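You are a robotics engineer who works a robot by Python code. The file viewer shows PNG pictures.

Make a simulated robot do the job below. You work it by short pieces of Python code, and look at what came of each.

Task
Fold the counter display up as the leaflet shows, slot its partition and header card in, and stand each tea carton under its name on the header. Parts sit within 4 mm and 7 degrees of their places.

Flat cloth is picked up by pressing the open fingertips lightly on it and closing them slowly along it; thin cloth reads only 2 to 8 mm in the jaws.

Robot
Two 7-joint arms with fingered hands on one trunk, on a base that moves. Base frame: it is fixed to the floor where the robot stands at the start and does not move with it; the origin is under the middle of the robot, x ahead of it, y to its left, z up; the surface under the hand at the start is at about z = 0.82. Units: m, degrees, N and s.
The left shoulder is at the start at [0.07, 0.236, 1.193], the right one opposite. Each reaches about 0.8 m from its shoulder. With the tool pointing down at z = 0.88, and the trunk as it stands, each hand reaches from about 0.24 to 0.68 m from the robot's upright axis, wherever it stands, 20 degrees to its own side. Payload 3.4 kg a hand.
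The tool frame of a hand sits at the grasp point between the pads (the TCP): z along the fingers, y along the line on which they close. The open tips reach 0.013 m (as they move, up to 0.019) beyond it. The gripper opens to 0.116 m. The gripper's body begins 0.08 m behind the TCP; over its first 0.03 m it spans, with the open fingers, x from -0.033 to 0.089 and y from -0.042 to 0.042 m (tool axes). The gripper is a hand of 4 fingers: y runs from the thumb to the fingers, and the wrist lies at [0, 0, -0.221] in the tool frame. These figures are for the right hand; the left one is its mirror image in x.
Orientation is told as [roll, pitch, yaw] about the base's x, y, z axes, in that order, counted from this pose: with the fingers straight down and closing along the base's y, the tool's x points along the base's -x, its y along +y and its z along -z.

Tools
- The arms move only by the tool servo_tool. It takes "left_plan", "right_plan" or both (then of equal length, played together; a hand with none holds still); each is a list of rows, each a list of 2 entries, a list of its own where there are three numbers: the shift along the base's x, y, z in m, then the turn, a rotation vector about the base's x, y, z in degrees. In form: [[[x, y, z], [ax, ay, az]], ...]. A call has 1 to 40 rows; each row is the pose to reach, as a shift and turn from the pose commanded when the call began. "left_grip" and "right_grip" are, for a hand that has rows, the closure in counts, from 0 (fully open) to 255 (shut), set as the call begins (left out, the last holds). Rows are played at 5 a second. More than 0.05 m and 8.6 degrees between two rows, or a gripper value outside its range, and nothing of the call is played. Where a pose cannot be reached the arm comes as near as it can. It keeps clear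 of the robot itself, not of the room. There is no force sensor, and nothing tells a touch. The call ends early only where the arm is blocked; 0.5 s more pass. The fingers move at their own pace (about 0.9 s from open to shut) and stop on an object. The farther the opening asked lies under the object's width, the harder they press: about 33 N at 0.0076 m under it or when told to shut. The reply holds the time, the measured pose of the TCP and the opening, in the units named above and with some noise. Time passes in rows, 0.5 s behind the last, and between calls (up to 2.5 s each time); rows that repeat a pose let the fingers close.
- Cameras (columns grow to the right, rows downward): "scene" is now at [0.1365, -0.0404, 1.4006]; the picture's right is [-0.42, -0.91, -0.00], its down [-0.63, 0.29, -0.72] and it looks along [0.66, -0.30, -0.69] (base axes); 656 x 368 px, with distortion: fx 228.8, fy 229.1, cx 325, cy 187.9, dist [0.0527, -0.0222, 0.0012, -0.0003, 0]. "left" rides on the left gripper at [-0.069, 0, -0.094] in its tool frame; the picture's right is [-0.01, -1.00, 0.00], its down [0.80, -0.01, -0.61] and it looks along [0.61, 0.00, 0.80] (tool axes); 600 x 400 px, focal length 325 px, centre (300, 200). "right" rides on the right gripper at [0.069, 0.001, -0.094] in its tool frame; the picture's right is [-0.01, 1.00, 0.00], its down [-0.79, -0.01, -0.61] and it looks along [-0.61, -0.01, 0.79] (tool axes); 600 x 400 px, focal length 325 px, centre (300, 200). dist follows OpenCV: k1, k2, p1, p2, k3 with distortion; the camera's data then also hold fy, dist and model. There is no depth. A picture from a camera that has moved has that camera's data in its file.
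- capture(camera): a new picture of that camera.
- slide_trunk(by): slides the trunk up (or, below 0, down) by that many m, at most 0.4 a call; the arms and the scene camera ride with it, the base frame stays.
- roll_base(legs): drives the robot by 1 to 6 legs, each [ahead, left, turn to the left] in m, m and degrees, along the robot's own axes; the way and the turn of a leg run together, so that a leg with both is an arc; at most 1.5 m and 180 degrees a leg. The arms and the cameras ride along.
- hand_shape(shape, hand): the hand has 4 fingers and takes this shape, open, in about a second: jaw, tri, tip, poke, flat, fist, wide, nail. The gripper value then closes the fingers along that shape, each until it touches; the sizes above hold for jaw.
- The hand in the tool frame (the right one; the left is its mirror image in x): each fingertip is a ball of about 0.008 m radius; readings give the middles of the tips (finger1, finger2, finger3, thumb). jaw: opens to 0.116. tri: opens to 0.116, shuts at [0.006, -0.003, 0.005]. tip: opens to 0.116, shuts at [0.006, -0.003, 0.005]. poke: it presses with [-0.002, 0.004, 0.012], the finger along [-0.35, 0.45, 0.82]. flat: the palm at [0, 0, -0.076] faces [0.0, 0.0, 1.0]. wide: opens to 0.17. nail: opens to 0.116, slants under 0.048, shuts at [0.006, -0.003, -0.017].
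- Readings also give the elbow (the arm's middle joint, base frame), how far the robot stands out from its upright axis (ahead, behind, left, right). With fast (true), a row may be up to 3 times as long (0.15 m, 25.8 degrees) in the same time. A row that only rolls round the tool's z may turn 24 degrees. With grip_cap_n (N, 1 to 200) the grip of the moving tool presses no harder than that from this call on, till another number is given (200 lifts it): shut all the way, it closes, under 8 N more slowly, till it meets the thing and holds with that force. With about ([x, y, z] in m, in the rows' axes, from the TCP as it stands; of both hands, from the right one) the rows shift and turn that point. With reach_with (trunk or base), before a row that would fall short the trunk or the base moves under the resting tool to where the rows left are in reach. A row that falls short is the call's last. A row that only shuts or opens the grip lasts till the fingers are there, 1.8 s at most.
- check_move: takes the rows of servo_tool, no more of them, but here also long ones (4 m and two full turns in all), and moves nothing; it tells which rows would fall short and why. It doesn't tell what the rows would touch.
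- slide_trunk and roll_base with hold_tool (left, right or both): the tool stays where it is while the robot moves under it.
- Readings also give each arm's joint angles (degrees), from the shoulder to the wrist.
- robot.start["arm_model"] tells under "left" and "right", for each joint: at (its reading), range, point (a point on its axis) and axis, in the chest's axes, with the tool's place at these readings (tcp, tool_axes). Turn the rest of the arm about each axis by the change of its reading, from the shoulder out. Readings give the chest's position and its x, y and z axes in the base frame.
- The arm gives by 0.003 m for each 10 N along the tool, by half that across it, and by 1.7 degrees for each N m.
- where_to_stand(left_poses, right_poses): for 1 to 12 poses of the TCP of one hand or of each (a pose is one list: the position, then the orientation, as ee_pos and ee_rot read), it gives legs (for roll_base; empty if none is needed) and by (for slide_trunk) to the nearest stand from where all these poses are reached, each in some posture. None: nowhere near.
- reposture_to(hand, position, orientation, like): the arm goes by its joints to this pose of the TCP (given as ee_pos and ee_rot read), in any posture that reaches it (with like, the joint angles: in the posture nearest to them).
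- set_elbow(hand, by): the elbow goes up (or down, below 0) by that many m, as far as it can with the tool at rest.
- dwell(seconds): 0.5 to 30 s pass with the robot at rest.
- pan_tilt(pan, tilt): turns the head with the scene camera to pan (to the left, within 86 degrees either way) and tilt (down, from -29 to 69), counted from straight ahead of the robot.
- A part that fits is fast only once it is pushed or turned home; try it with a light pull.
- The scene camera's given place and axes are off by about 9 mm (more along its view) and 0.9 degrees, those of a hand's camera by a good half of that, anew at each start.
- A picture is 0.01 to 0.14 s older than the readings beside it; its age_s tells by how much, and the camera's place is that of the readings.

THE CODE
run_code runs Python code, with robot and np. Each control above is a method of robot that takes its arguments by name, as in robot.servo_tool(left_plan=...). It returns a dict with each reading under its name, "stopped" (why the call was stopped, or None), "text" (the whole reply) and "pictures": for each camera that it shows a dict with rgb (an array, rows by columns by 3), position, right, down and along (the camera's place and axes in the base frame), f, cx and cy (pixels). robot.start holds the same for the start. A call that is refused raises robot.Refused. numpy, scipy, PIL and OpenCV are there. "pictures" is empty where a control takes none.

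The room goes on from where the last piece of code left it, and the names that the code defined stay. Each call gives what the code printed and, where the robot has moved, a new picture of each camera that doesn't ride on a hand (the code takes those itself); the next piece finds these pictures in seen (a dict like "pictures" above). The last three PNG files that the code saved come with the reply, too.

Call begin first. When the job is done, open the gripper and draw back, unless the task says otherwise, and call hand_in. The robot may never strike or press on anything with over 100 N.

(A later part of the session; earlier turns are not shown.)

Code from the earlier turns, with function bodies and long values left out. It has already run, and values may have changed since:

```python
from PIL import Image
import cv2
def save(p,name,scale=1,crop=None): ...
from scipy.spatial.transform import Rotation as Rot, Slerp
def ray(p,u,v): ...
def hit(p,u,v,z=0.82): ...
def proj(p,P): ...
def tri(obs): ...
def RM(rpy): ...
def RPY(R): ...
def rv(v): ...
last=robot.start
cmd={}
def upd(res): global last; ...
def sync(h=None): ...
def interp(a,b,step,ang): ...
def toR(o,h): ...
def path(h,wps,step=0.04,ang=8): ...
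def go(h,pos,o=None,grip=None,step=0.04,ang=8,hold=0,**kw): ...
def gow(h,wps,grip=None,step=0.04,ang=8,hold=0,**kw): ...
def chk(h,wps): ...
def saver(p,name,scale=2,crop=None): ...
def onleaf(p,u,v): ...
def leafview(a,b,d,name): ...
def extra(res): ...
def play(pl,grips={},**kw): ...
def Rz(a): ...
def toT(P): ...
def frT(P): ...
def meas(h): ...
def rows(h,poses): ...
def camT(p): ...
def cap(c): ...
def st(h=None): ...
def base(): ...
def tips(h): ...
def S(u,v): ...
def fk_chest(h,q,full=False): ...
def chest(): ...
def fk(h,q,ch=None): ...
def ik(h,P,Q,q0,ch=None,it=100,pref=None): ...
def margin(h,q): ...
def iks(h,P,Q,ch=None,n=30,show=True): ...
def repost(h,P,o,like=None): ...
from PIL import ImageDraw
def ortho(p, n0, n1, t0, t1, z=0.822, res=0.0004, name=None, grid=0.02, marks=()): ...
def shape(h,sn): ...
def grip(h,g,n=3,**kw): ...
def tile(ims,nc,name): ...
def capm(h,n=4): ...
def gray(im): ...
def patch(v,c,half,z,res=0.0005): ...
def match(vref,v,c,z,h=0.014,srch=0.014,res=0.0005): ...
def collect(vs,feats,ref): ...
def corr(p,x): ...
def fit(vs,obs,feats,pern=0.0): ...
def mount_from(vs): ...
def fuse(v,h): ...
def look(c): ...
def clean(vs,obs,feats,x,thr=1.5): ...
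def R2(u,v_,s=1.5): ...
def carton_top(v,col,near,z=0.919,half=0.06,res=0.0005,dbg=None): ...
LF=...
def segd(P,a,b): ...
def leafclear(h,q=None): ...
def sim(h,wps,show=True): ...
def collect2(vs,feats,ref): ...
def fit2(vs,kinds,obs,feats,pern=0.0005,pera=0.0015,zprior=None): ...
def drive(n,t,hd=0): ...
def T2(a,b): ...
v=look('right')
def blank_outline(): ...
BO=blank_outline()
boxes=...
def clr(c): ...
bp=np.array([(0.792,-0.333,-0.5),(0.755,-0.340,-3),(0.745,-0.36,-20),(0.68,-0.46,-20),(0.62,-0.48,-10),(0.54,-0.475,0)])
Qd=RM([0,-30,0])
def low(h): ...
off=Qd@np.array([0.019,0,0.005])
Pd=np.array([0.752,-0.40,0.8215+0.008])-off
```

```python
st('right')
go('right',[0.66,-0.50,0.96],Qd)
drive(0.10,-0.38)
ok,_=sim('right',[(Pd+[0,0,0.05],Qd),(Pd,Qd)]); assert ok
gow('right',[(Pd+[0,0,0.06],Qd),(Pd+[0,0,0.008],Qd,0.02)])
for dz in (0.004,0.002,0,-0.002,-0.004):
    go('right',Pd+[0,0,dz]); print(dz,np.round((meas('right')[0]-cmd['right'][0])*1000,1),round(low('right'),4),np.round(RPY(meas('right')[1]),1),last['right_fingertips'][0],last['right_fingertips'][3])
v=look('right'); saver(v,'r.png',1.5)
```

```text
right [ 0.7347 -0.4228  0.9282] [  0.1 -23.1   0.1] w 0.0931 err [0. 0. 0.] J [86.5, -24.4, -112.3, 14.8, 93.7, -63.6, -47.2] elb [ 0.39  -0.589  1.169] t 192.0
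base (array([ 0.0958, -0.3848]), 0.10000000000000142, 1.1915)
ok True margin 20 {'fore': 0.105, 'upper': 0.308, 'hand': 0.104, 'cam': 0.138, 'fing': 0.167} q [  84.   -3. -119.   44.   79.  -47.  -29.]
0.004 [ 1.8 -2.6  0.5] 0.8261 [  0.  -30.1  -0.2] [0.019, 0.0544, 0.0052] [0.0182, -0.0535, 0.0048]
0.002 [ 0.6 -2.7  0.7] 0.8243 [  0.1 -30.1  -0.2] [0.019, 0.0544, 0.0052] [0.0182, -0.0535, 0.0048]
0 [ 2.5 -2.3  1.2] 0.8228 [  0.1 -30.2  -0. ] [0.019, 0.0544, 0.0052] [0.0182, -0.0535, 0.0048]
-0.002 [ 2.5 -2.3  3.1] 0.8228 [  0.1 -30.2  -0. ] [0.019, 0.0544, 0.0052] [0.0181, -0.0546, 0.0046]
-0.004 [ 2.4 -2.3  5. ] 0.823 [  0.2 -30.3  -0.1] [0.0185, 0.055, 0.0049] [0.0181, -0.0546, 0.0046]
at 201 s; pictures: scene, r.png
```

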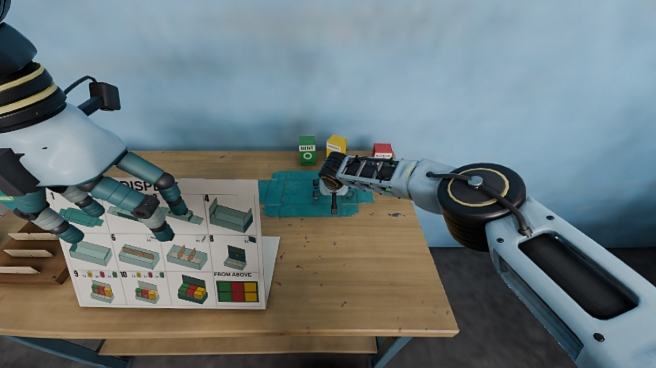

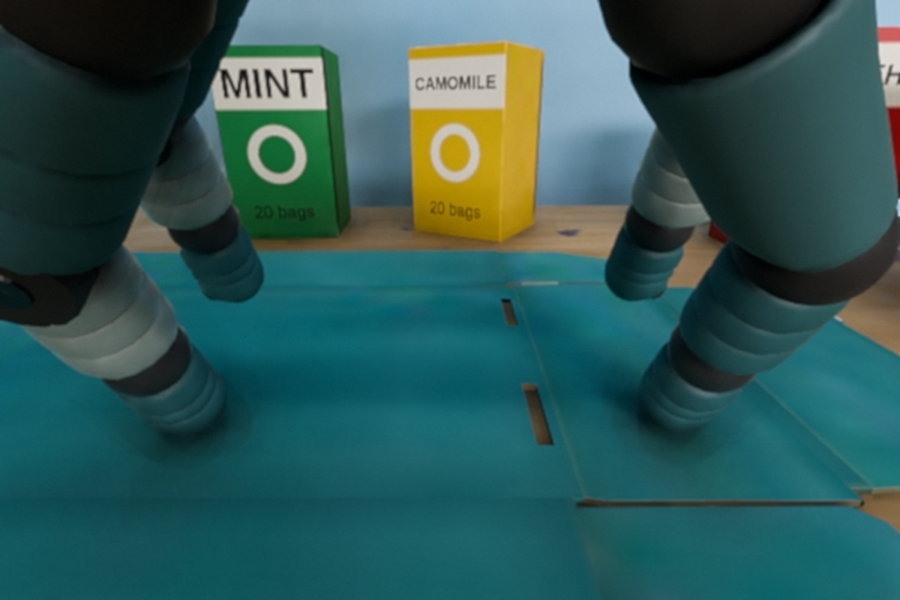

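```python
go('right',Pd+[0,0,-0.002])
def rel_to(c,pose):
    Rc=Rz(c[2]); return Rc.T@(pose[0]-np.r_[c[:2],0]),Rc.T@pose[1]
def from_rel(c,rel):
    Rc=Rz(c[2]); return np.r_[c[:2],0]+Rc@rel[0],Rc@rel[1]
def dragposes(rel,cs,step=0.01,ang=3):
    out=[]
    for a,b in zip(cs[:-1],cs[1:]):
        a=np.array(a,float);b=np.array(b,float)
        n=max(1,int(np.ceil(max(np.linalg.norm((b-a)[:2])/step,abs(b[2]-a[2])/ang))))
        out+=[from_rel(a+(b-a)*i/n,rel) for i in range(1,n+1)]
    return out
rel=rel_to(bp[0],cmd['right'])
play({'right':dragposes(rel,bp[:3])}); st('right')
v=look('right'); saver(v,'r.png',1.5)
s=look('scene'); ortho(s,0.5,1.0,-0.68,-0.1,res=0.0007,name='o.png',marks=BO[::3]@Rz(bp[2][2])[:2,:2].T+bp[2][:2])
```

```text
right [ 0.6994 -0.4169  0.8431] [  0.3 -29.9 -19.4] w 0.0909 err [ 1.3 -2.5  1.8] J [90.6, 2.0, -122.6, 67.7, 69.5, -59.9, 8.8] elb [ 0.438 -0.604  1.183] t 204.1
at 204 s; pictures: scene, r.png, o.png
```

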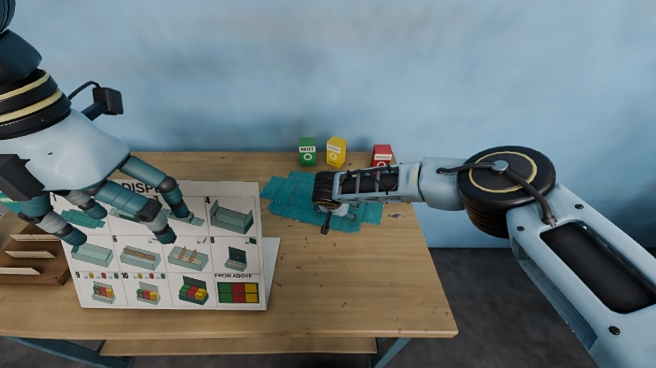

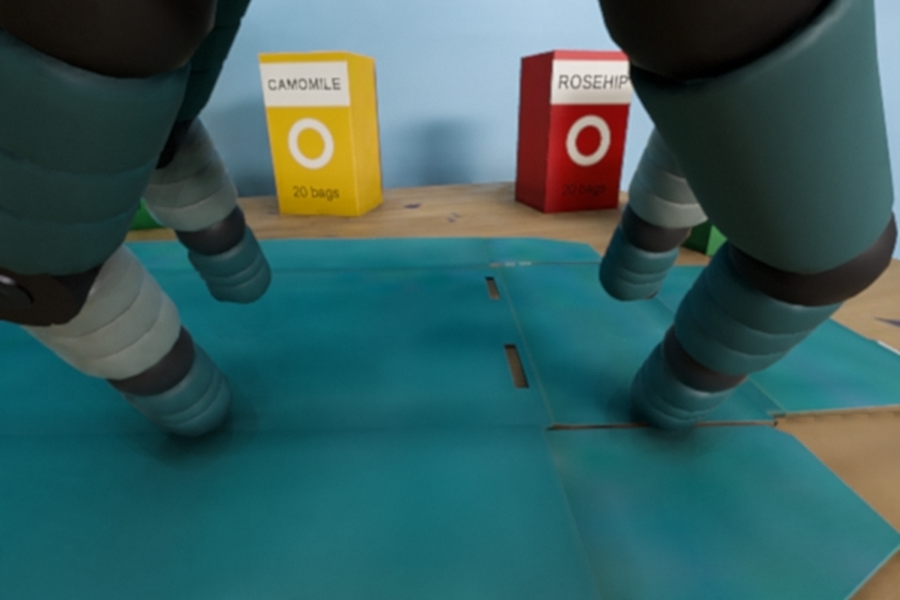

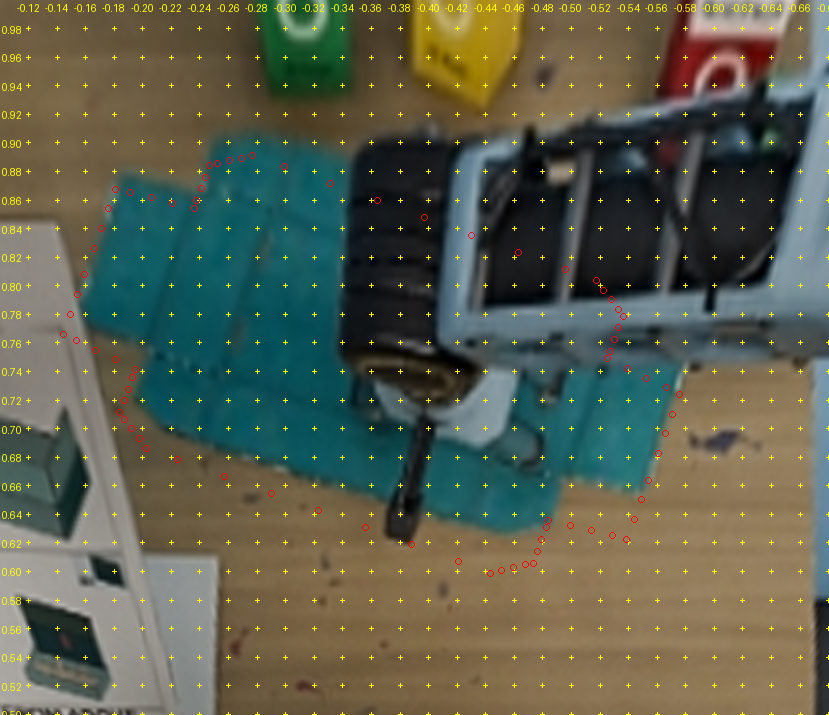

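```python
def pose_from_slots(a,b):
    # a: near (-w) slot of right end, b: far slot
    d=b-a; yaw=np.degrees(np.arctan2(d[1],d[0])); m=(a+b)/2
    c=m[:2]+Rz(yaw)[:2,:2]@np.array([0,0.0957]); return np.r_[c,yaw],np.linalg.norm(d)
c,dd=pose_from_slots(hit(v,*R2(517,366),0.8215),hit(v,*R2(492,288),0.8215)); print(c,dd,clr(c))
rel=rel_to(c,cmd['right'])
cs=[c,(0.735,-0.38,-21),(0.69,-0.445,-21)]
play({'right':dragposes(rel,cs,step=0.007)}); st('right')
v=look('right'); saver(v,'r.png',1.5)
s=look('scene'); ortho(s,0.5,1.0,-0.68,-0.1,res=0.0007,name='o.png',marks=BO[::3]@Rz(cs[-1][2])[:2,:2].T+cs[-1][:2])
```

```text
[  0.7634  -0.3607 -17.5409] 0.06200301342723877 {'leaf': np.float64(0.06997106534356164), 'grn': np.float64(0.018873757590193503), 'yel': np.float64(0.04643253889321144), 'mint': np.float64(0.02759045026964746)}
right [ 0.6216 -0.4963  0.8426] [  0.4 -29.9 -22.8] w 0.0939 err [ 0.  -1.5  1.3] J [95.4, 20.5, -125.8, 98.7, 57.2, -64.8, 26.1] elb [ 0.431 -0.693  1.207] t 208.3
at 208 s; pictures: scene, r.png, o.png
```

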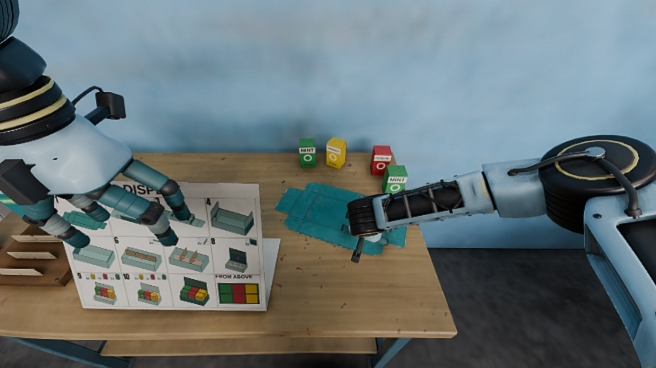

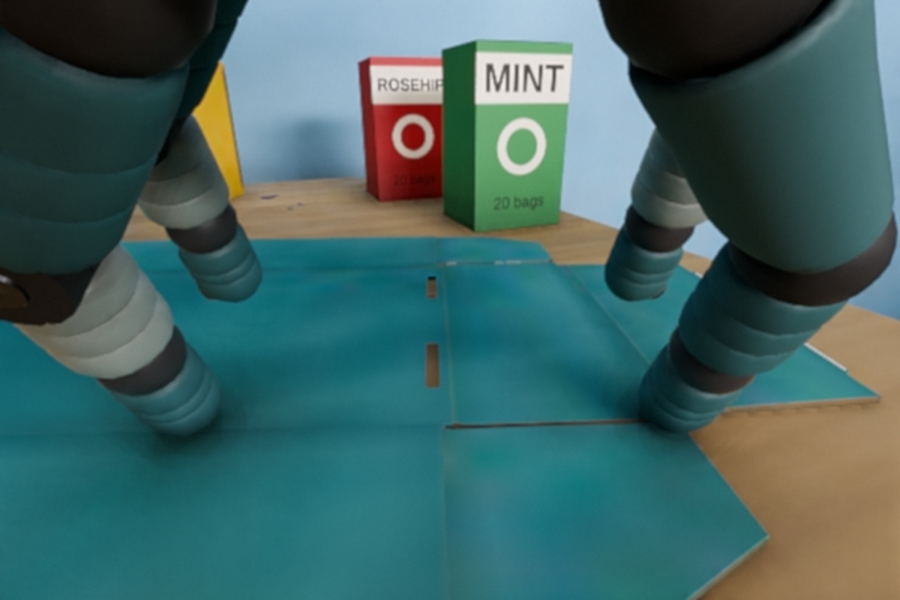

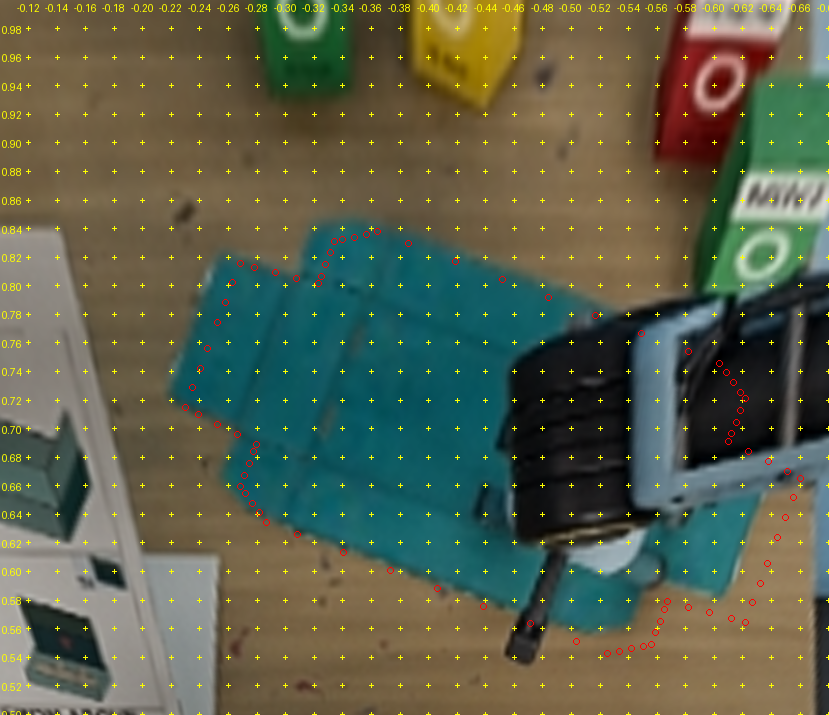

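```python
c,dd=pose_from_slots(hit(v,*R2(433,365),0.8215),hit(v,*R2(432,287),0.8215)); print(c,dd,clr(c))
p0,Q0=cmd['right']
P1=np.r_[c[:2]+Rz(c[2])[:2,:2]@np.array([-0.035,0]),0]
gow('right',[(p0+[0,0,0.03],None,0.015),(P1+[0,0,0.87],[0,0,c[2]]),(P1+[0,0,0.840],None,0.015)],grip=20)
for z in (0.836,0.834,0.832):
    go('right',P1+[0,0,z]); print(z,np.round((meas('right')[0]-cmd['right'][0])*1000,1),round(low('right'),4))
rel=rel_to(c,cmd['right'])
cs=[c,(0.655,-0.465,-18),(0.61,-0.475,-5),(0.545,-0.475,0)]
for a in cs: print(clr(np.array(a)))
play({'right':dragposes(rel,cs,step=0.008)}); st('right')
v=look('right'); saver(v,'r.png',1.5)
p0,Q0=cmd['right']
gow('right',[(p0+[0,0,0.03],None,0.015),([0.45,-0.48,1.06],[0,15,0])]); shape('right','wide')
v=look('right'); ortho(v,0.36,0.74,-0.72,-0.22,z=0.8215,res=0.0005,name='o.png')
```

```text
[  0.6988  -0.4225 -20.7133] 0.06235433616112582 {'leaf': np.float64(0.03604045215034096), 'grn': np.float64(0.014550414852018217), 'yel': np.float64(0.08287094700437747), 'mint': np.float64(0.08395310980333659)}
0.836 [ 0.8 -0.9 -0.4] 0.8224
0.834 [ 1.4 -1.1  1.7] 0.8226
0.832 [ 1.7 -1.5  1.9] 0.8207
{'leaf': np.float64(0.03604045215034096), 'grn': np.float64(0.014550414852018217), 'yel': np.float64(0.08287094700437747), 'mint': np.float64(0.08395310980333659)}
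{'leaf': np.float64(0.04715413594670252), 'grn': np.float64(0.036971320522607015), 'yel': np.float64(0.12181891177652905), 'mint': np.float64(0.13559791235992813)}
{'leaf': np.float64(0.018092703292359902), 'grn': np.float64(0.05971845927434621), 'yel': np.float64(0.1916136837049775), 'mint': np.float64(0.2006172814395785)}
{'leaf': np.float64(0.021999999999999964), 'grn': np.float64(0.11599999999999999), 'yel': np.float64(0.266), 'mint': np.float64(0.2760072462816873)}
right [ 0.5114 -0.479   0.8331] [-0.1 -0.3 -0.1] w 0.1072 err [ 1.4 -4.   1.1] J [90.4, 30.4, -116.9, 104.9, 82.6, -64.1, -13.6] elb [ 0.414 -0.734  1.195] t 217.9
at 221 s; pictures: scene, r.png, o.png
```

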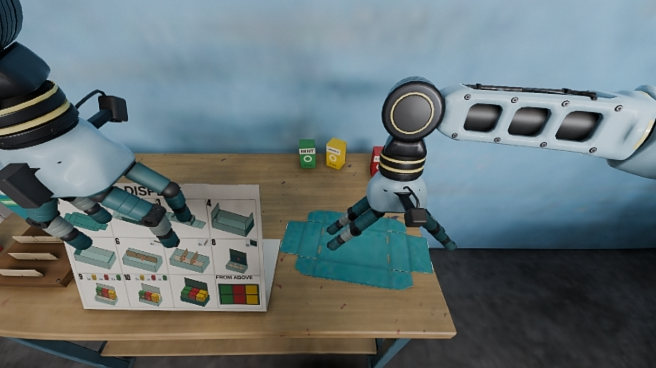

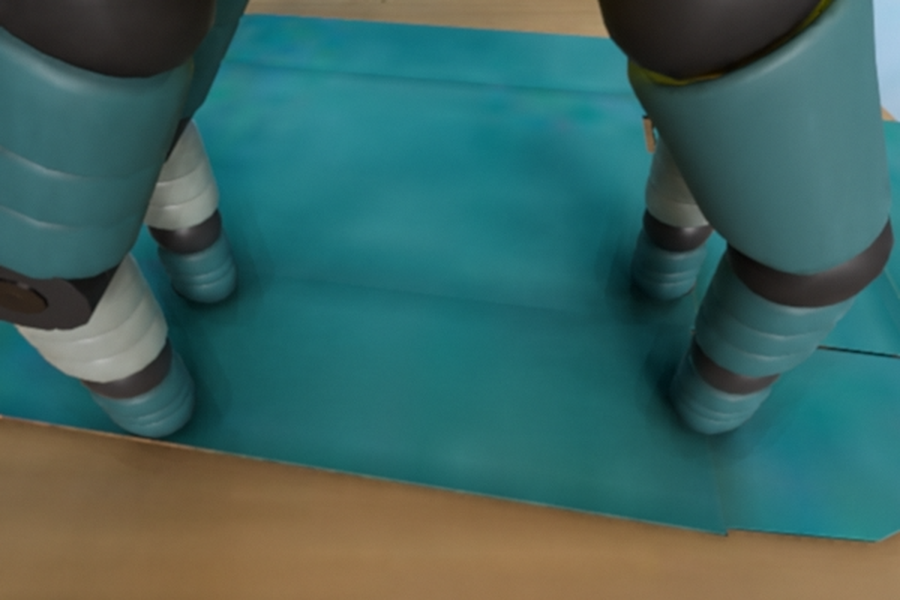

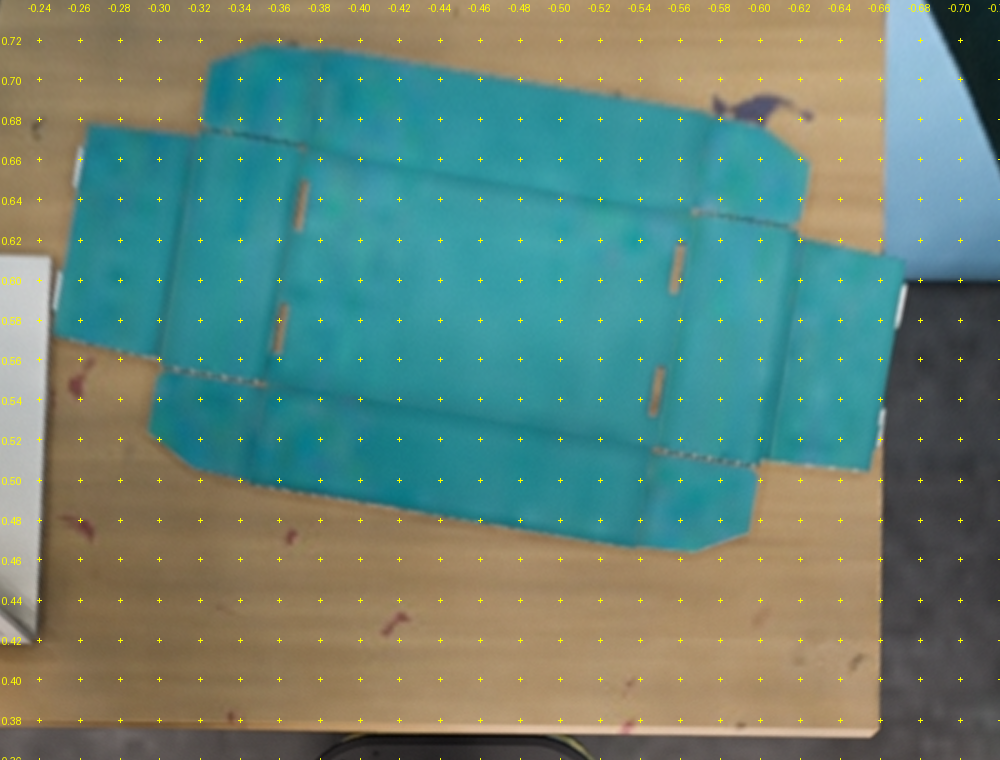

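```python
SL=np.array([(a,b) for a in (-0.031,0.031) for b in (-0.0957,0.0957)])
def find_blank(v,guess,z=0.8215,verbose=True):
    res=0.0005;h=0.17;g=np.array(guess,float)
    im=np.asarray(ortho(v,g[0]-h,g[0]+h,g[1]-h,g[1]+h,z=z,res=res,grid=0)).astype('f4')
    sc=(im[...,0]+3)/(im[...,1]+3)
    m=(sc>0.62).astype('u1'); n,lab,stt,cen=cv2.connectedComponentsWithStats(m)
    pts=[]
    for i in range(1,n):
        if 120<stt[i,4]<700:
            yy,xx=np.nonzero(lab==i); ev=np.sqrt(np.linalg.eigvalsh(np.cov(np.c_[xx,yy].T))*12)*res
            if 0.019<ev[1]<0.030 and ev[0]<0.008: pts.append([g[0]+h-cen[i][1]*res,g[1]+h-cen[i][0]*res])
    pts=np.array(pts)
    if len(pts)<2: print('slots',pts); return None
    best=None
    for i in range(len(pts)):
      for j in range(len(pts)):
        if i==j: continue
        for a in range(4):
          for b in range(a+1,4):
            d=pts[j]-pts[i];e=SL[b]-SL[a]
            if abs(np.linalg.norm(d)-np.linalg.norm(e))>0.006: continue
            yaw=np.degrees(np.arctan2(d[1],d[0])-np.arctan2(e[1],e[0])); yaw=(yaw-g[2]+180)%360-180+g[2]
            c=pts[i]-Rz(yaw)[:2,:2]@SL[a]; Pp=SL@Rz(yaw)[:2,:2].T+c
            D=np.linalg.norm(Pp[:,None]-pts[None],axis=2); ok=D.min(1)<0.008
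            score=ok.sum()-np.linalg.norm(c-g[:2])*8-abs(yaw-g[2])/100
            if best is None or score>best[0]: best=(score,yaw,ok,D.argmin(1))
    if best is None: print('slots',pts); return None
    _,yaw,ok,ix=best; Aa=SL[ok];Bb=pts[ix[ok]]; a0=Aa-Aa.mean(0);b0=Bb-Bb.mean(0)
    y2=np.degrees(np.arctan2((a0[:,0]*b0[:,1]-a0[:,1]*b0[:,0]).sum(),(a0*b0).sum())); y2=(y2-g[2]+180)%360-180+g[2]
    c=Bb.mean(0)-Rz(y2)[:2,:2]@Aa.mean(0)
    if verbose: print('blank',np.round(c,4),round(y2,2),'slots',ok.sum(),'scale',round(np.sqrt((b0**2).sum()/(a0**2).sum()),4))
    return np.r_[c,y2]
c=find_blank(v,(0.59,-0.46,-9))
shape('right','jaw')
def drag(h,c,cs,press=0.005,off=(0,0),step=0.008,yaw=0,g=20):
    P1=np.r_[c[:2]+Rz(c[2])[:2,:2]@np.array(off),0]
    gow(h,[(P1+[0,0,0.90],[0,0,c[2]+yaw]),(P1+[0,0,0.842],None,0.02),(P1+[0,0,0.8355-press],None,0.004)],grip=g)
    print('err',np.round((meas(h)[0]-cmd[h][0])*1000,1),round(low(h),4))
    rel=rel_to(c,cmd[h]); play({h:dragposes(rel,[c]+list(cs),step=step)})
    print('err',np.round((meas(h)[0]-cmd[h][0])*1000,1),round(low(h),4))
    p0,Q0=cmd[h]; go(h,p0+[0,0,0.03],step=0.012)
drag('right',c,[(0.585,-0.48,-6),(0.545,-0.485,0)])
go('right',[0.45,-0.48,1.06],[0,15,0]); shape('right','wide')
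v=look('right'); c=find_blank(v,(0.55,-0.48,0)); ortho(v,0.36,0.74,-0.72,-0.22,z=0.8215,res=0.0005,name='o.png')
```

```text
blank [ 0.5909 -0.4593] -9.43 slots 4 scale 0.997
err [ 0.9 -2.8  3.7] 0.8224
err [ 1.9 -2.2  3.9] 0.8207
blank [ 0.5698 -0.4752] -5.51 slots 4 scale 0.9981
at 231 s; pictures: scene, o.png
```

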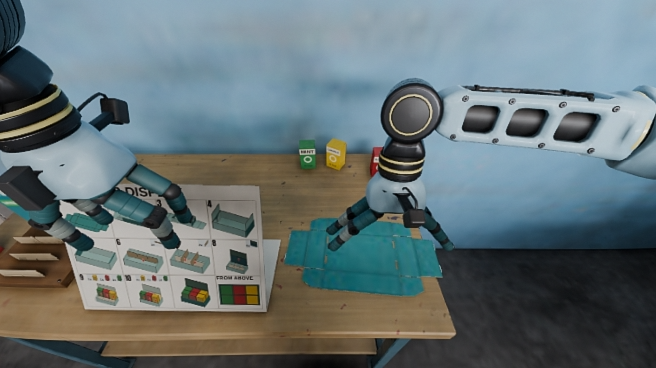

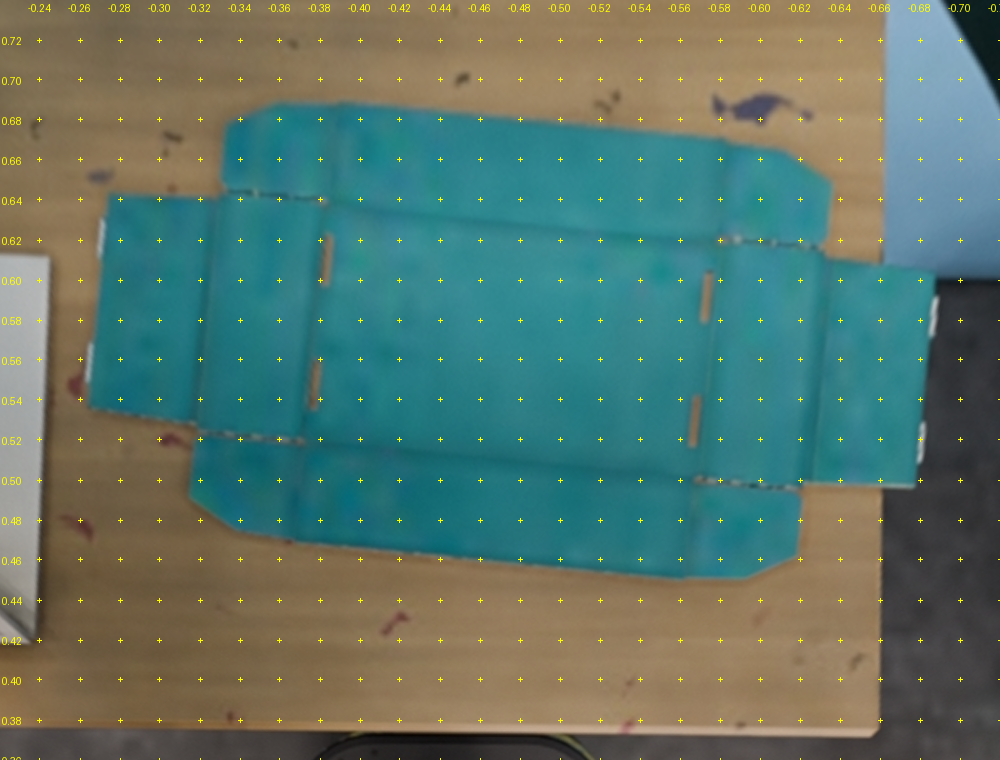

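```python
def plane_view(p,O,ea,eb,a0,a1,b0,b1,res=0.0002,grid=0.01,name=None,marks=(),gain=1):
    # picture right = ea, up = eb
    As=np.arange(a0,a1,res);Bs=np.arange(b1,b0,-res);Bm,Am=np.meshgrid(Bs,As,indexing='ij')
    P=np.array(O)+Am.reshape(-1,1)*np.array(ea)+Bm.reshape(-1,1)*np.array(eb)-p['position']
    c=np.stack([P@p['right'],P@p['down'],P@p['along']],1); x=c[:,0]/c[:,2];y=c[:,1]/c[:,2]
    if p.get('dist') is not None:
        k1,k2,p1,p2,k3=p['dist'];r2=x*x+y*y;f=1+k1*r2+k2*r2*r2
        x,y=x*f+2*p1*x*y+p2*(r2+2*x*x),y*f+p1*(r2+2*y*y)+2*p2*x*y
    u=(x*p['f']+p['cx']-0.5).reshape(Am.shape).astype('f4');v=(y*p.get('fy',p['f'])+p['cy']-0.5).reshape(Am.shape).astype('f4')
    u[(c[:,2]<=0).reshape(Am.shape)]=-9
    a=cv2.remap(p['rgb'],u,v,cv2.INTER_CUBIC)
    if gain!=1: a=(255*(a/255.)**(1/gain)).astype('u1')
    im=Image.fromarray(a); d=ImageDraw.Draw(im)
    if grid:
        ga=np.arange(np.ceil(a0/grid),a1/grid)*grid; gb=np.arange(np.ceil(b0/grid),b1/grid)*grid
        for b in gb:
            d.text((2,(b1-b)/res-5),'%.3f'%b,fill=(255,255,0))
            for a in ga:
                X,Y=(a-a0)/res,(b1-b)/res; d.line([X-2,Y,X+2,Y],fill=(255,255,0));d.line([X,Y-2,X,Y+2],fill=(255,255,0))
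        for a in ga: d.text(((a-a0)/res-12,2),'%.2f'%a,fill=(255,255,0))
    for m in marks:
        X,Y=(m[0]-a0)/res,(b1-m[1])/res; rr=(m[2]/res if len(m)>2 else 3); d.ellipse([X-rr,Y-rr,X+rr,Y+rr],outline=(255,0,0))
    if name: im.save(name)
    return im
def profile(h,near=True,**kw):
    v=look(h);P,Q=meas(h);sg=(1 if h=='right' else -1)*(1 if near else -1)
    T=np.array(last[h+'_fingertips'])
    mk=[(t[1],-t[2],0.008) for t in T if t[0]*sg>0]
    return plane_view(v,P+Q[:,0]*0.019*sg,Q[:,1],-Q[:,2],-0.09,0.09,-0.025,0.07,marks=mk,res=0.00022,gain=1.3,**kw)
ims=[]
shape('left','nail')
for g in (0,120,150,200,255):
    grip('left',g,grip_cap_n=8); print(g,last['left_grip_width'],last['left_fingertips']); ims.append(profile('left'))
shape('left','jaw'); grip('left',255); ims.append(profile('left'))
tile(ims,2,'t1.png')
```

```text
0 0.1157 [[-0.0194, 0.0659, 0.0046], [0.0187, 0.0654, 0.0047], [0.0192, -0.0659, 0.0047], [-0.0187, -0.0657, 0.0048]]
120 0.0613 [[-0.0195, 0.0387, -0.0051], [0.0186, 0.0386, -0.004], [0.0187, -0.038, -0.005], [-0.0192, -0.0387, -0.005]]
150 0.0482 [[-0.0201, 0.0279, -0.0128], [0.0198, 0.0284, -0.0126], [0.0188, -0.0279, -0.0141], [-0.0195, -0.0294, -0.0137]]
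200 0.0244 [[-0.0194, 0.0194, -0.0174], [0.0187, 0.0198, -0.0171], [0.0192, -0.0201, -0.0177], [-0.0194, -0.02, -0.0173]]
255 0.0 [[-0.0193, 0.0061, -0.0167], [0.0196, 0.0064, -0.0185], [0.0184, -0.0059, -0.018], [-0.0189, -0.0054, -0.0174]]
at 246 s; pictures: scene, t1.png
```

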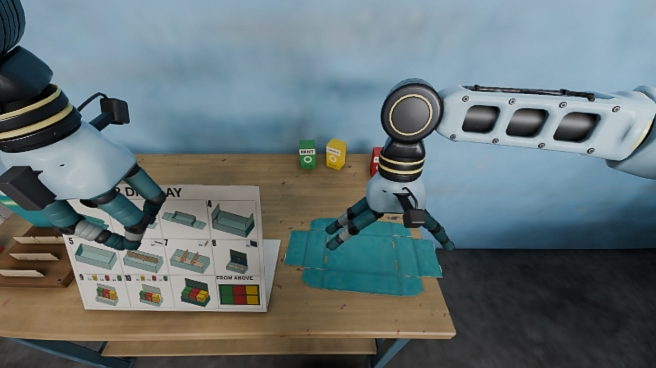

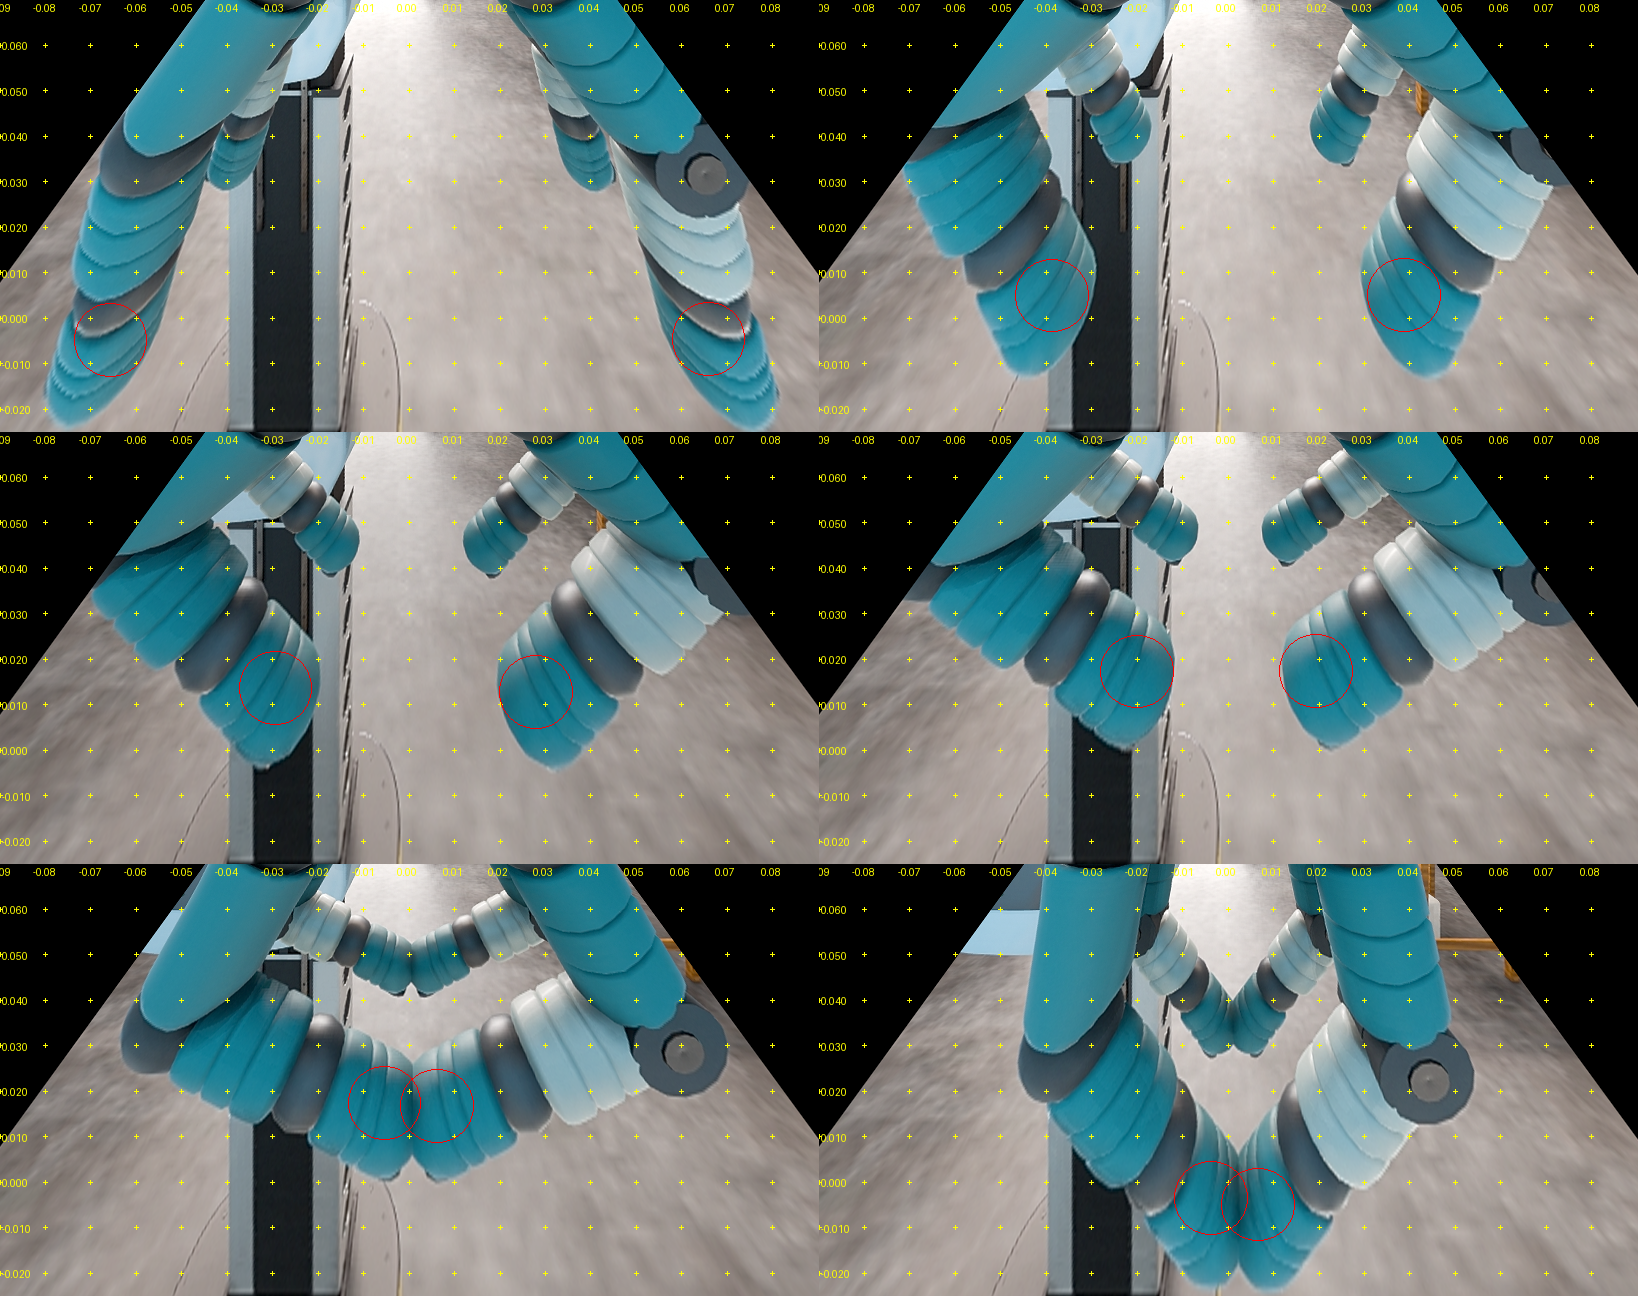

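```python
shape('right','nail')
go('right',[0.45,-0.60,1.08],[0,0,0])
drive(0.10,-0.56); st()
def L2W(c,w,u,z): return np.r_[c[:2]+Rz(c[2])[:2,:2]@np.array([w,u]),z]
def LR(c,rpy): return Rz(c[2])@RM(rpy)
def tilt(c,yaw,ax_n=0,ax_t=0):
    # yaw the vertical tool, then lean: ax_n about local n axis (+: wrist toward -t), ax_t about local t axis (+: wrist toward +n)
    return Rz(c[2])@rv([ax_n,0,0])@rv([0,ax_t,0])@RM([0,0,yaw])
QL=tilt(c,0,-12,0); print(-QL[:,2])
PL=L2W(c,0.028,0.065,0.835)
sim('left',[([0.5,-0.42,1.10],QL),(PL+[0,0,0.1],QL),(PL,QL)])
QR=tilt(c,90,8,-10); print(QR)
sim('right',[(L2W(c,-0.1,-0.05,0.95),QR),(L2W(c,-0.1,-0.05,0.82),QR),(L2W(c,0.0,-0.05,0.86),QR)])
```

```text
base (array([ 0.1017, -0.5596]), -0.10000000000000142, 1.2025)
left [ 0.4144 -0.3165  1.1704] [ 0.1  0.1 -0.1] w 0.0 err [0. 0. 0.] J [134.1, 69.6, -96.4, 127.7, -55.6, 107.6, -27.4] elb [ 0.258 -0.075  1.284] t 250.2
right [ 0.4542 -0.7773  1.08  ] [ 0.1  0.  -0.1] w 0.1153 err [0. 0. 0.] J [117.3, 66.5, -98.5, 129.5, 108.9, -95.8, -26.6] elb [ 0.293 -1.032  1.263] t 250.2
[0.02   0.207  0.9781]
ok True margin 14 {'fore': 0.013, 'upper': 0.128, 'hand': 0.083, 'cam': 0.15, 'fing': 0.07} q [  88.   36. -114.   85.  -79.   57.  -52.]
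[[-0.0951 -0.9779  0.186 ]
 [-0.9857  0.1186  0.1198]
 [-0.1392 -0.172  -0.9752]]
ok True margin 13 {'fore': 0.26, 'upper': 0.534, 'hand': 0.231, 'cam': 0.334, 'fing': 0.232} q [  90.   12. -113.   91.   79.  -59.  -90.]
at 250 s; pictures: scene
```

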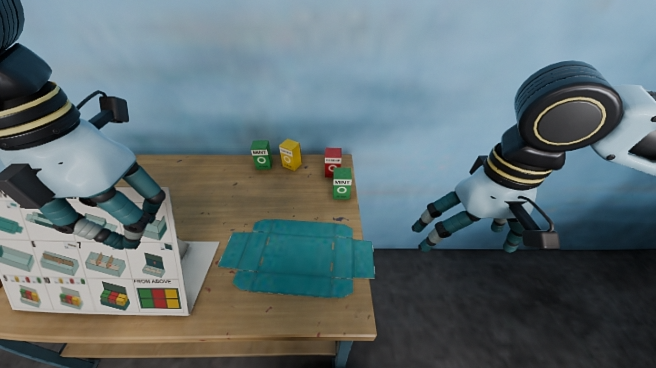

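```python
def leafclear(h,q=None,ch=None):
    q=last[h+'_joint angles'] if q is None else q
    P,Q,pts,_=fk(h,q,ch); sg=1 if h=='right' else -1
    return dict(fore=round(float(segd(LF,pts[3],pts[5])-0.05),3),upper=round(float(segd(LF,pts[1],pts[3])-0.055),3),hand=round(float(segd(LF,pts[5],P-Q[:,2]*0.07)-0.05),3),cam=round(float(np.linalg.norm(LF-(P+Q@[sg*0.075,0,-0.1]),axis=1).min()-0.025),3),fing=round(float(segd(LF,P+Q@[0,0.07,-0.01],P+Q@[0,-0.07,-0.01])-0.035),3))
for dz in (0,0.06,0.12):
    ch=(chest()[0]+[0,0,dz],chest()[1])
    for q0 in ([88,36,-114,85,-79,57,-52],[105,30,-130,85,-60,50,-52],[115,20,-142,85,-40,45,-60]):
        q,ok=ik('left',PL,QL,q0,ch); print(dz,ok,np.round(q),np.round(fk('left',q,ch)[2][3],3),leafclear('left',q,ch))
```

```text
0 True [  88.   36. -114.   85.  -79.   57.  -52.] [ 0.406 -0.181  1.182] {'fore': 0.012, 'upper': 0.128, 'hand': 0.088, 'cam': 0.212, 'fing': 0.157}
0 True [ 100.   30. -133.   85.  -63.   46.  -56.] [ 0.418 -0.204  1.225] {'fore': 0.023, 'upper': 0.143, 'hand': 0.088, 'cam': 0.212, 'fing': 0.157}
0 True [ 106.   23. -144.   85.  -50.   40.  -63.] [ 0.424 -0.228  1.251] {'fore': 0.034, 'upper': 0.157, 'hand': 0.088, 'cam': 0.212, 'fing': 0.157}
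0.06 True [  80.   32. -115.   77.  -80.   51.  -55.] [ 0.41  -0.198  1.21 ] {'fore': 0.02, 'upper': 0.14, 'hand': 0.088, 'cam': 0.212, 'fing': 0.157}
0.06 True [  91.   26. -133.   77.  -64.   42.  -59.] [ 0.425 -0.22   1.246] {'fore': 0.031, 'upper': 0.153, 'hand': 0.088, 'cam': 0.212, 'fing': 0.157}
0.06 True [  96.   21. -144.   77.  -50.   36.  -65.] [ 0.433 -0.241  1.267] {'fore': 0.04, 'upper': 0.164, 'hand': 0.088, 'cam': 0.212, 'fing': 0.157}
0.12 True [  72.   26. -115.   65.  -79.   47.  -61.] [ 0.411 -0.222  1.233] {'fore': 0.031, 'upper': 0.154, 'hand': 0.088, 'cam': 0.212, 'fing': 0.157}
0.12 True [  80.   22. -132.   65.  -62.   39.  -65.] [ 0.425 -0.24   1.26 ] {'fore': 0.039, 'upper': 0.163, 'hand': 0.088, 'cam': 0.212, 'fing': 0.157}
0.12 True [  85.   17. -142.   65.  -49.   35.  -70.] [ 0.434 -0.257  1.276] {'fore': 0.046, 'upper': 0.172, 'hand': 0.088, 'cam': 0.212, 'fing': 0.157}
at 250 s; pictures: none, as the robot has not moved
```

```python
go('left',[0.40,-0.27,1.17],[0,0,0])
shape('right','jaw')
def survey(guess,name=None,h='right'):
    go(h,[max(0.40,guess[0]-0.08),guess[1],1.02],[0,15,0],grip=0)
    v=look(h); c=find_blank(v,guess)
    if name: ortho(v,0.32,0.72,-0.72,-0.22,z=0.8215,res=0.0005,name=name)
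    return c,v
c,v=survey(c)
tgt=np.array([0.465,-0.49,0])
for it in range(4):
    d=tgt-c
    if np.linalg.norm(d[:2])<0.008 and abs(d[2])<2: break
    k=min(1.7,0.12/np.linalg.norm(d[:2])); 
    drag('right',c,[c+d*k],press=0.003,off=np.clip(-d[:2]*k*0.35,-0.04,0.04),step=0.01)
    c2,v=survey(c+d*k*0.55,'o.png'); print('eff',(c2-c)/(d*k)); c=c2
```

```text
blank [ 0.57  -0.475] -5.57 slots 4 scale 0.9966
err [0.6 1.3 0.7] 0.8204
err [1.2 3.2 2.3] 0.8205
blank [ 0.4648 -0.4907] 0.51 slots 4 scale 0.995
eff [0.8859 0.925  0.9641]
at 264 s; pictures: scene, o.png
```

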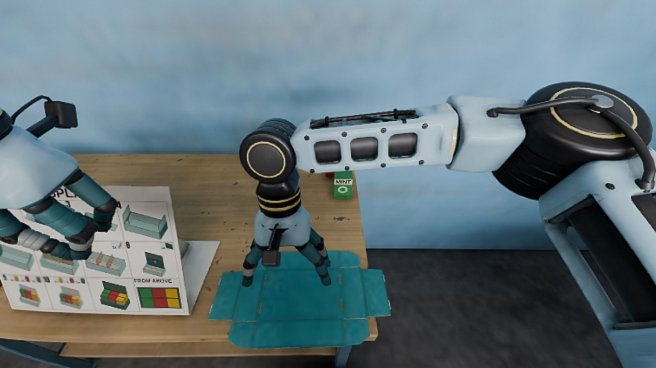

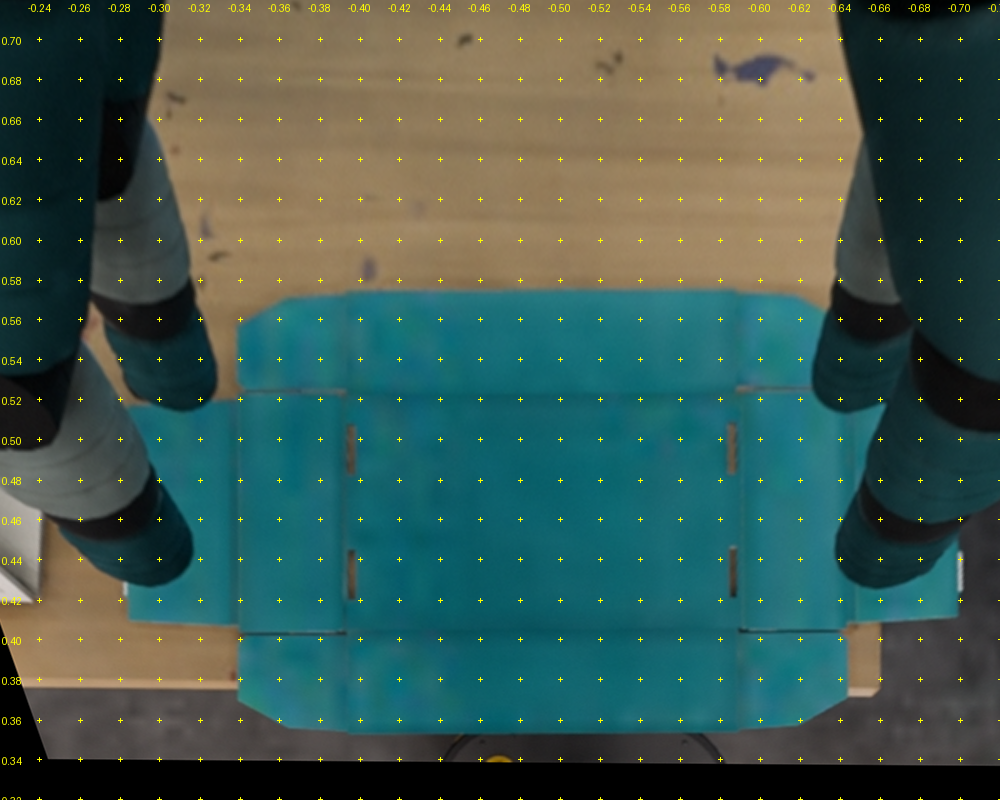

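```python
go('right',[0.42,-0.66,1.02],[0,0,45])
drive(0.05,-0.56)
shape('right','nail'); grip('right',120); print(last['right_fingertips'])
QL=tilt(c,0,-12,0); PL=L2W(c,0.028,0.065,0.835)
ok,cl=sim('left',[([0.46,-0.41,1.05],QL),(PL+[0,0,0.05],QL),(PL,QL)]); assert ok and cl>0.02
gow('left',[([0.46,-0.41,1.05],QL),(PL+[0,0,0.05],QL),(PL+[0,0,0.008],QL,0.015)],grip=255,grip_cap_n=8)
for dz in (0.002,0,-0.002,-0.004):
    go('left',PL+[0,0,dz]); print(dz,np.round((meas('left')[0]-cmd['left'][0])*1000,1),round(low('left'),4))
def side(h,sg):
    T=np.array(last[h+'_fingertips']); return T[T[:,1]*sg>0].mean(0)*[0,1,1]
QR=tilt(c,90,0,-25); tl=side('right',1); print(tl)
def tp(tip,Q,tl): return (np.array(tip)-Q@tl,Q)
w0=-0.0585
wp=[tp(L2W(c,-0.135,-0.045,0.92),QR,tl),tp(L2W(c,-0.135,-0.045,0.807),QR,tl)]
ok,cl=sim('right',wp); chk('right',wp)
gow('right',wp); st()
v=look('right'); saver(v,'r.png',1.5)
```

```text
base (array([ 0.0492, -0.5597]), 0.10000000000000142, 1.2013)
[[0.0189, 0.0379, -0.0057], [-0.0182, 0.0377, -0.0049], [-0.0193, -0.0381, -0.0047], [0.0187, -0.0383, -0.0049]]
ok True margin 8 {'fore': 0.075, 'upper': 0.192, 'hand': 0.094, 'cam': 0.127, 'fing': 0.071} q [  91.   42. -118.  102.  -89.   53.  -32.]
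0.002 [-1.6 -0.7  0.7] 0.8239
0 [-2.4 -1.1  2.1] 0.824
-0.002 [-2.4 -1.   4. ] 0.8237
-0.004 [-2.4 -0.7  5.6] 0.8233
[ 0.      0.039  -0.0052]
ok True margin 11 {'fore': 0.319, 'upper': 0.5, 'hand': 0.261, 'cam': 0.365, 'fing': 0.258} q [  90.   -2. -127.  117.   50.  -73.  -47.]
every row is in reach
right fingertips at the last pose, as now bent (base frame): [[0.153, -0.628, 0.807], [0.163, -0.591, 0.807], [0.231, -0.611, 0.84], [0.22, -0.648, 0.84]]
left [ 0.4902 -0.4255  0.8359] [-12.1  -0.2   0.3] w 0.0 err [-2.  -0.   4.9] J [90.1, 43.4, -116.6, 103.8, -90.0, 53.5, -31.2] elb [ 0.335 -0.151  1.188] t 279.0
right [ 0.3655 -0.5336  0.8194] [-25.1  -0.2  90.6] w 0.0617 err [-2.2  3.   0.6] J [91.0, -2.2, -126.0, 117.5, 50.7, -73.6, -47.0] elb [ 0.392 -0.763  1.19 ] t 279.0
at 279 s; pictures: scene, r.png
```

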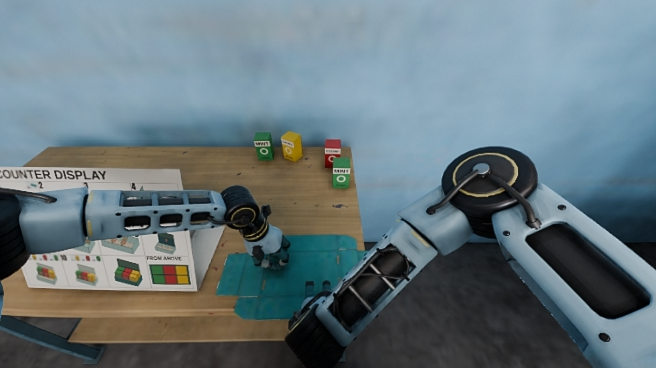

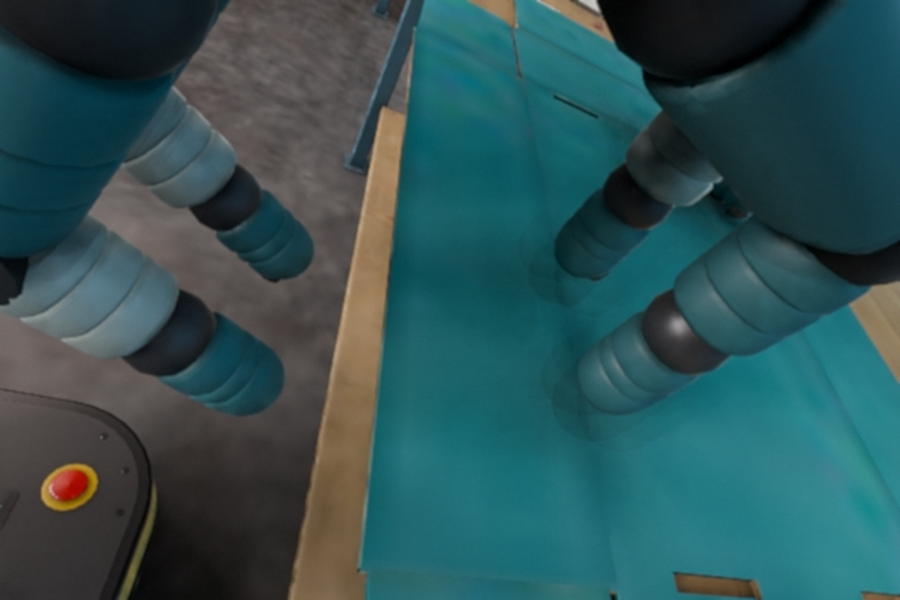

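```python
def trim(h,g=0.6):
    p,Q=cmd[h];m,M=meas(h)
    cmd[h]=(p+g*(m-p),Rot.from_rotvec(g*0.6*Rot.from_matrix(M@Q.T).as_rotvec()).as_matrix()@Q)
trim('right')
go('left',PL+[0,0,-0.003])
def arc(th,r,d=0.009,sg=-1,h0=0.0585):
    a=np.radians(th); return sg*(h0+r*np.cos(a)+d*np.sin(a)), 0.8208+r*np.sin(a)-d*np.cos(a)
def wallpose(th,r,u,Q,tl,sg=-1,d=0.009):
    w,z=arc(th,r,d,sg); return tp(L2W(c,w,u,z),Q,tl)
ps=path('right',[tp(L2W(c,-0.1015,-0.045,0.807),QR,tl)],0.01)
ps+=[wallpose(th,np.interp(th,[0,20,45],[0.043,0.042,0.038]),-0.045,QR,tl) for th in range(0,61,6)]
play({'right':ps}); st()
v=look('right'); saver(v,'r.png',1.5)
```

```text
left [ 0.4915 -0.4257  0.8361] [-12.2  -0.2   0.6] w 0.0 err [-0.6 -0.2  4.1] J [90.2, 43.4, -116.4, 103.7, -89.8, 53.6, -31.3] elb [ 0.335 -0.151  1.188] t 283.0
right [ 0.4177 -0.5388  0.8606] [-25.1  -0.1  90.8] w 0.0617 err [ 0.3 -2.7 -0.4] J [97.7, 4.2, -121.8, 116.6, 57.6, -70.2, -57.5] elb [ 0.391 -0.787  1.22 ] t 283.0
at 283 s; pictures: scene, r.png
```

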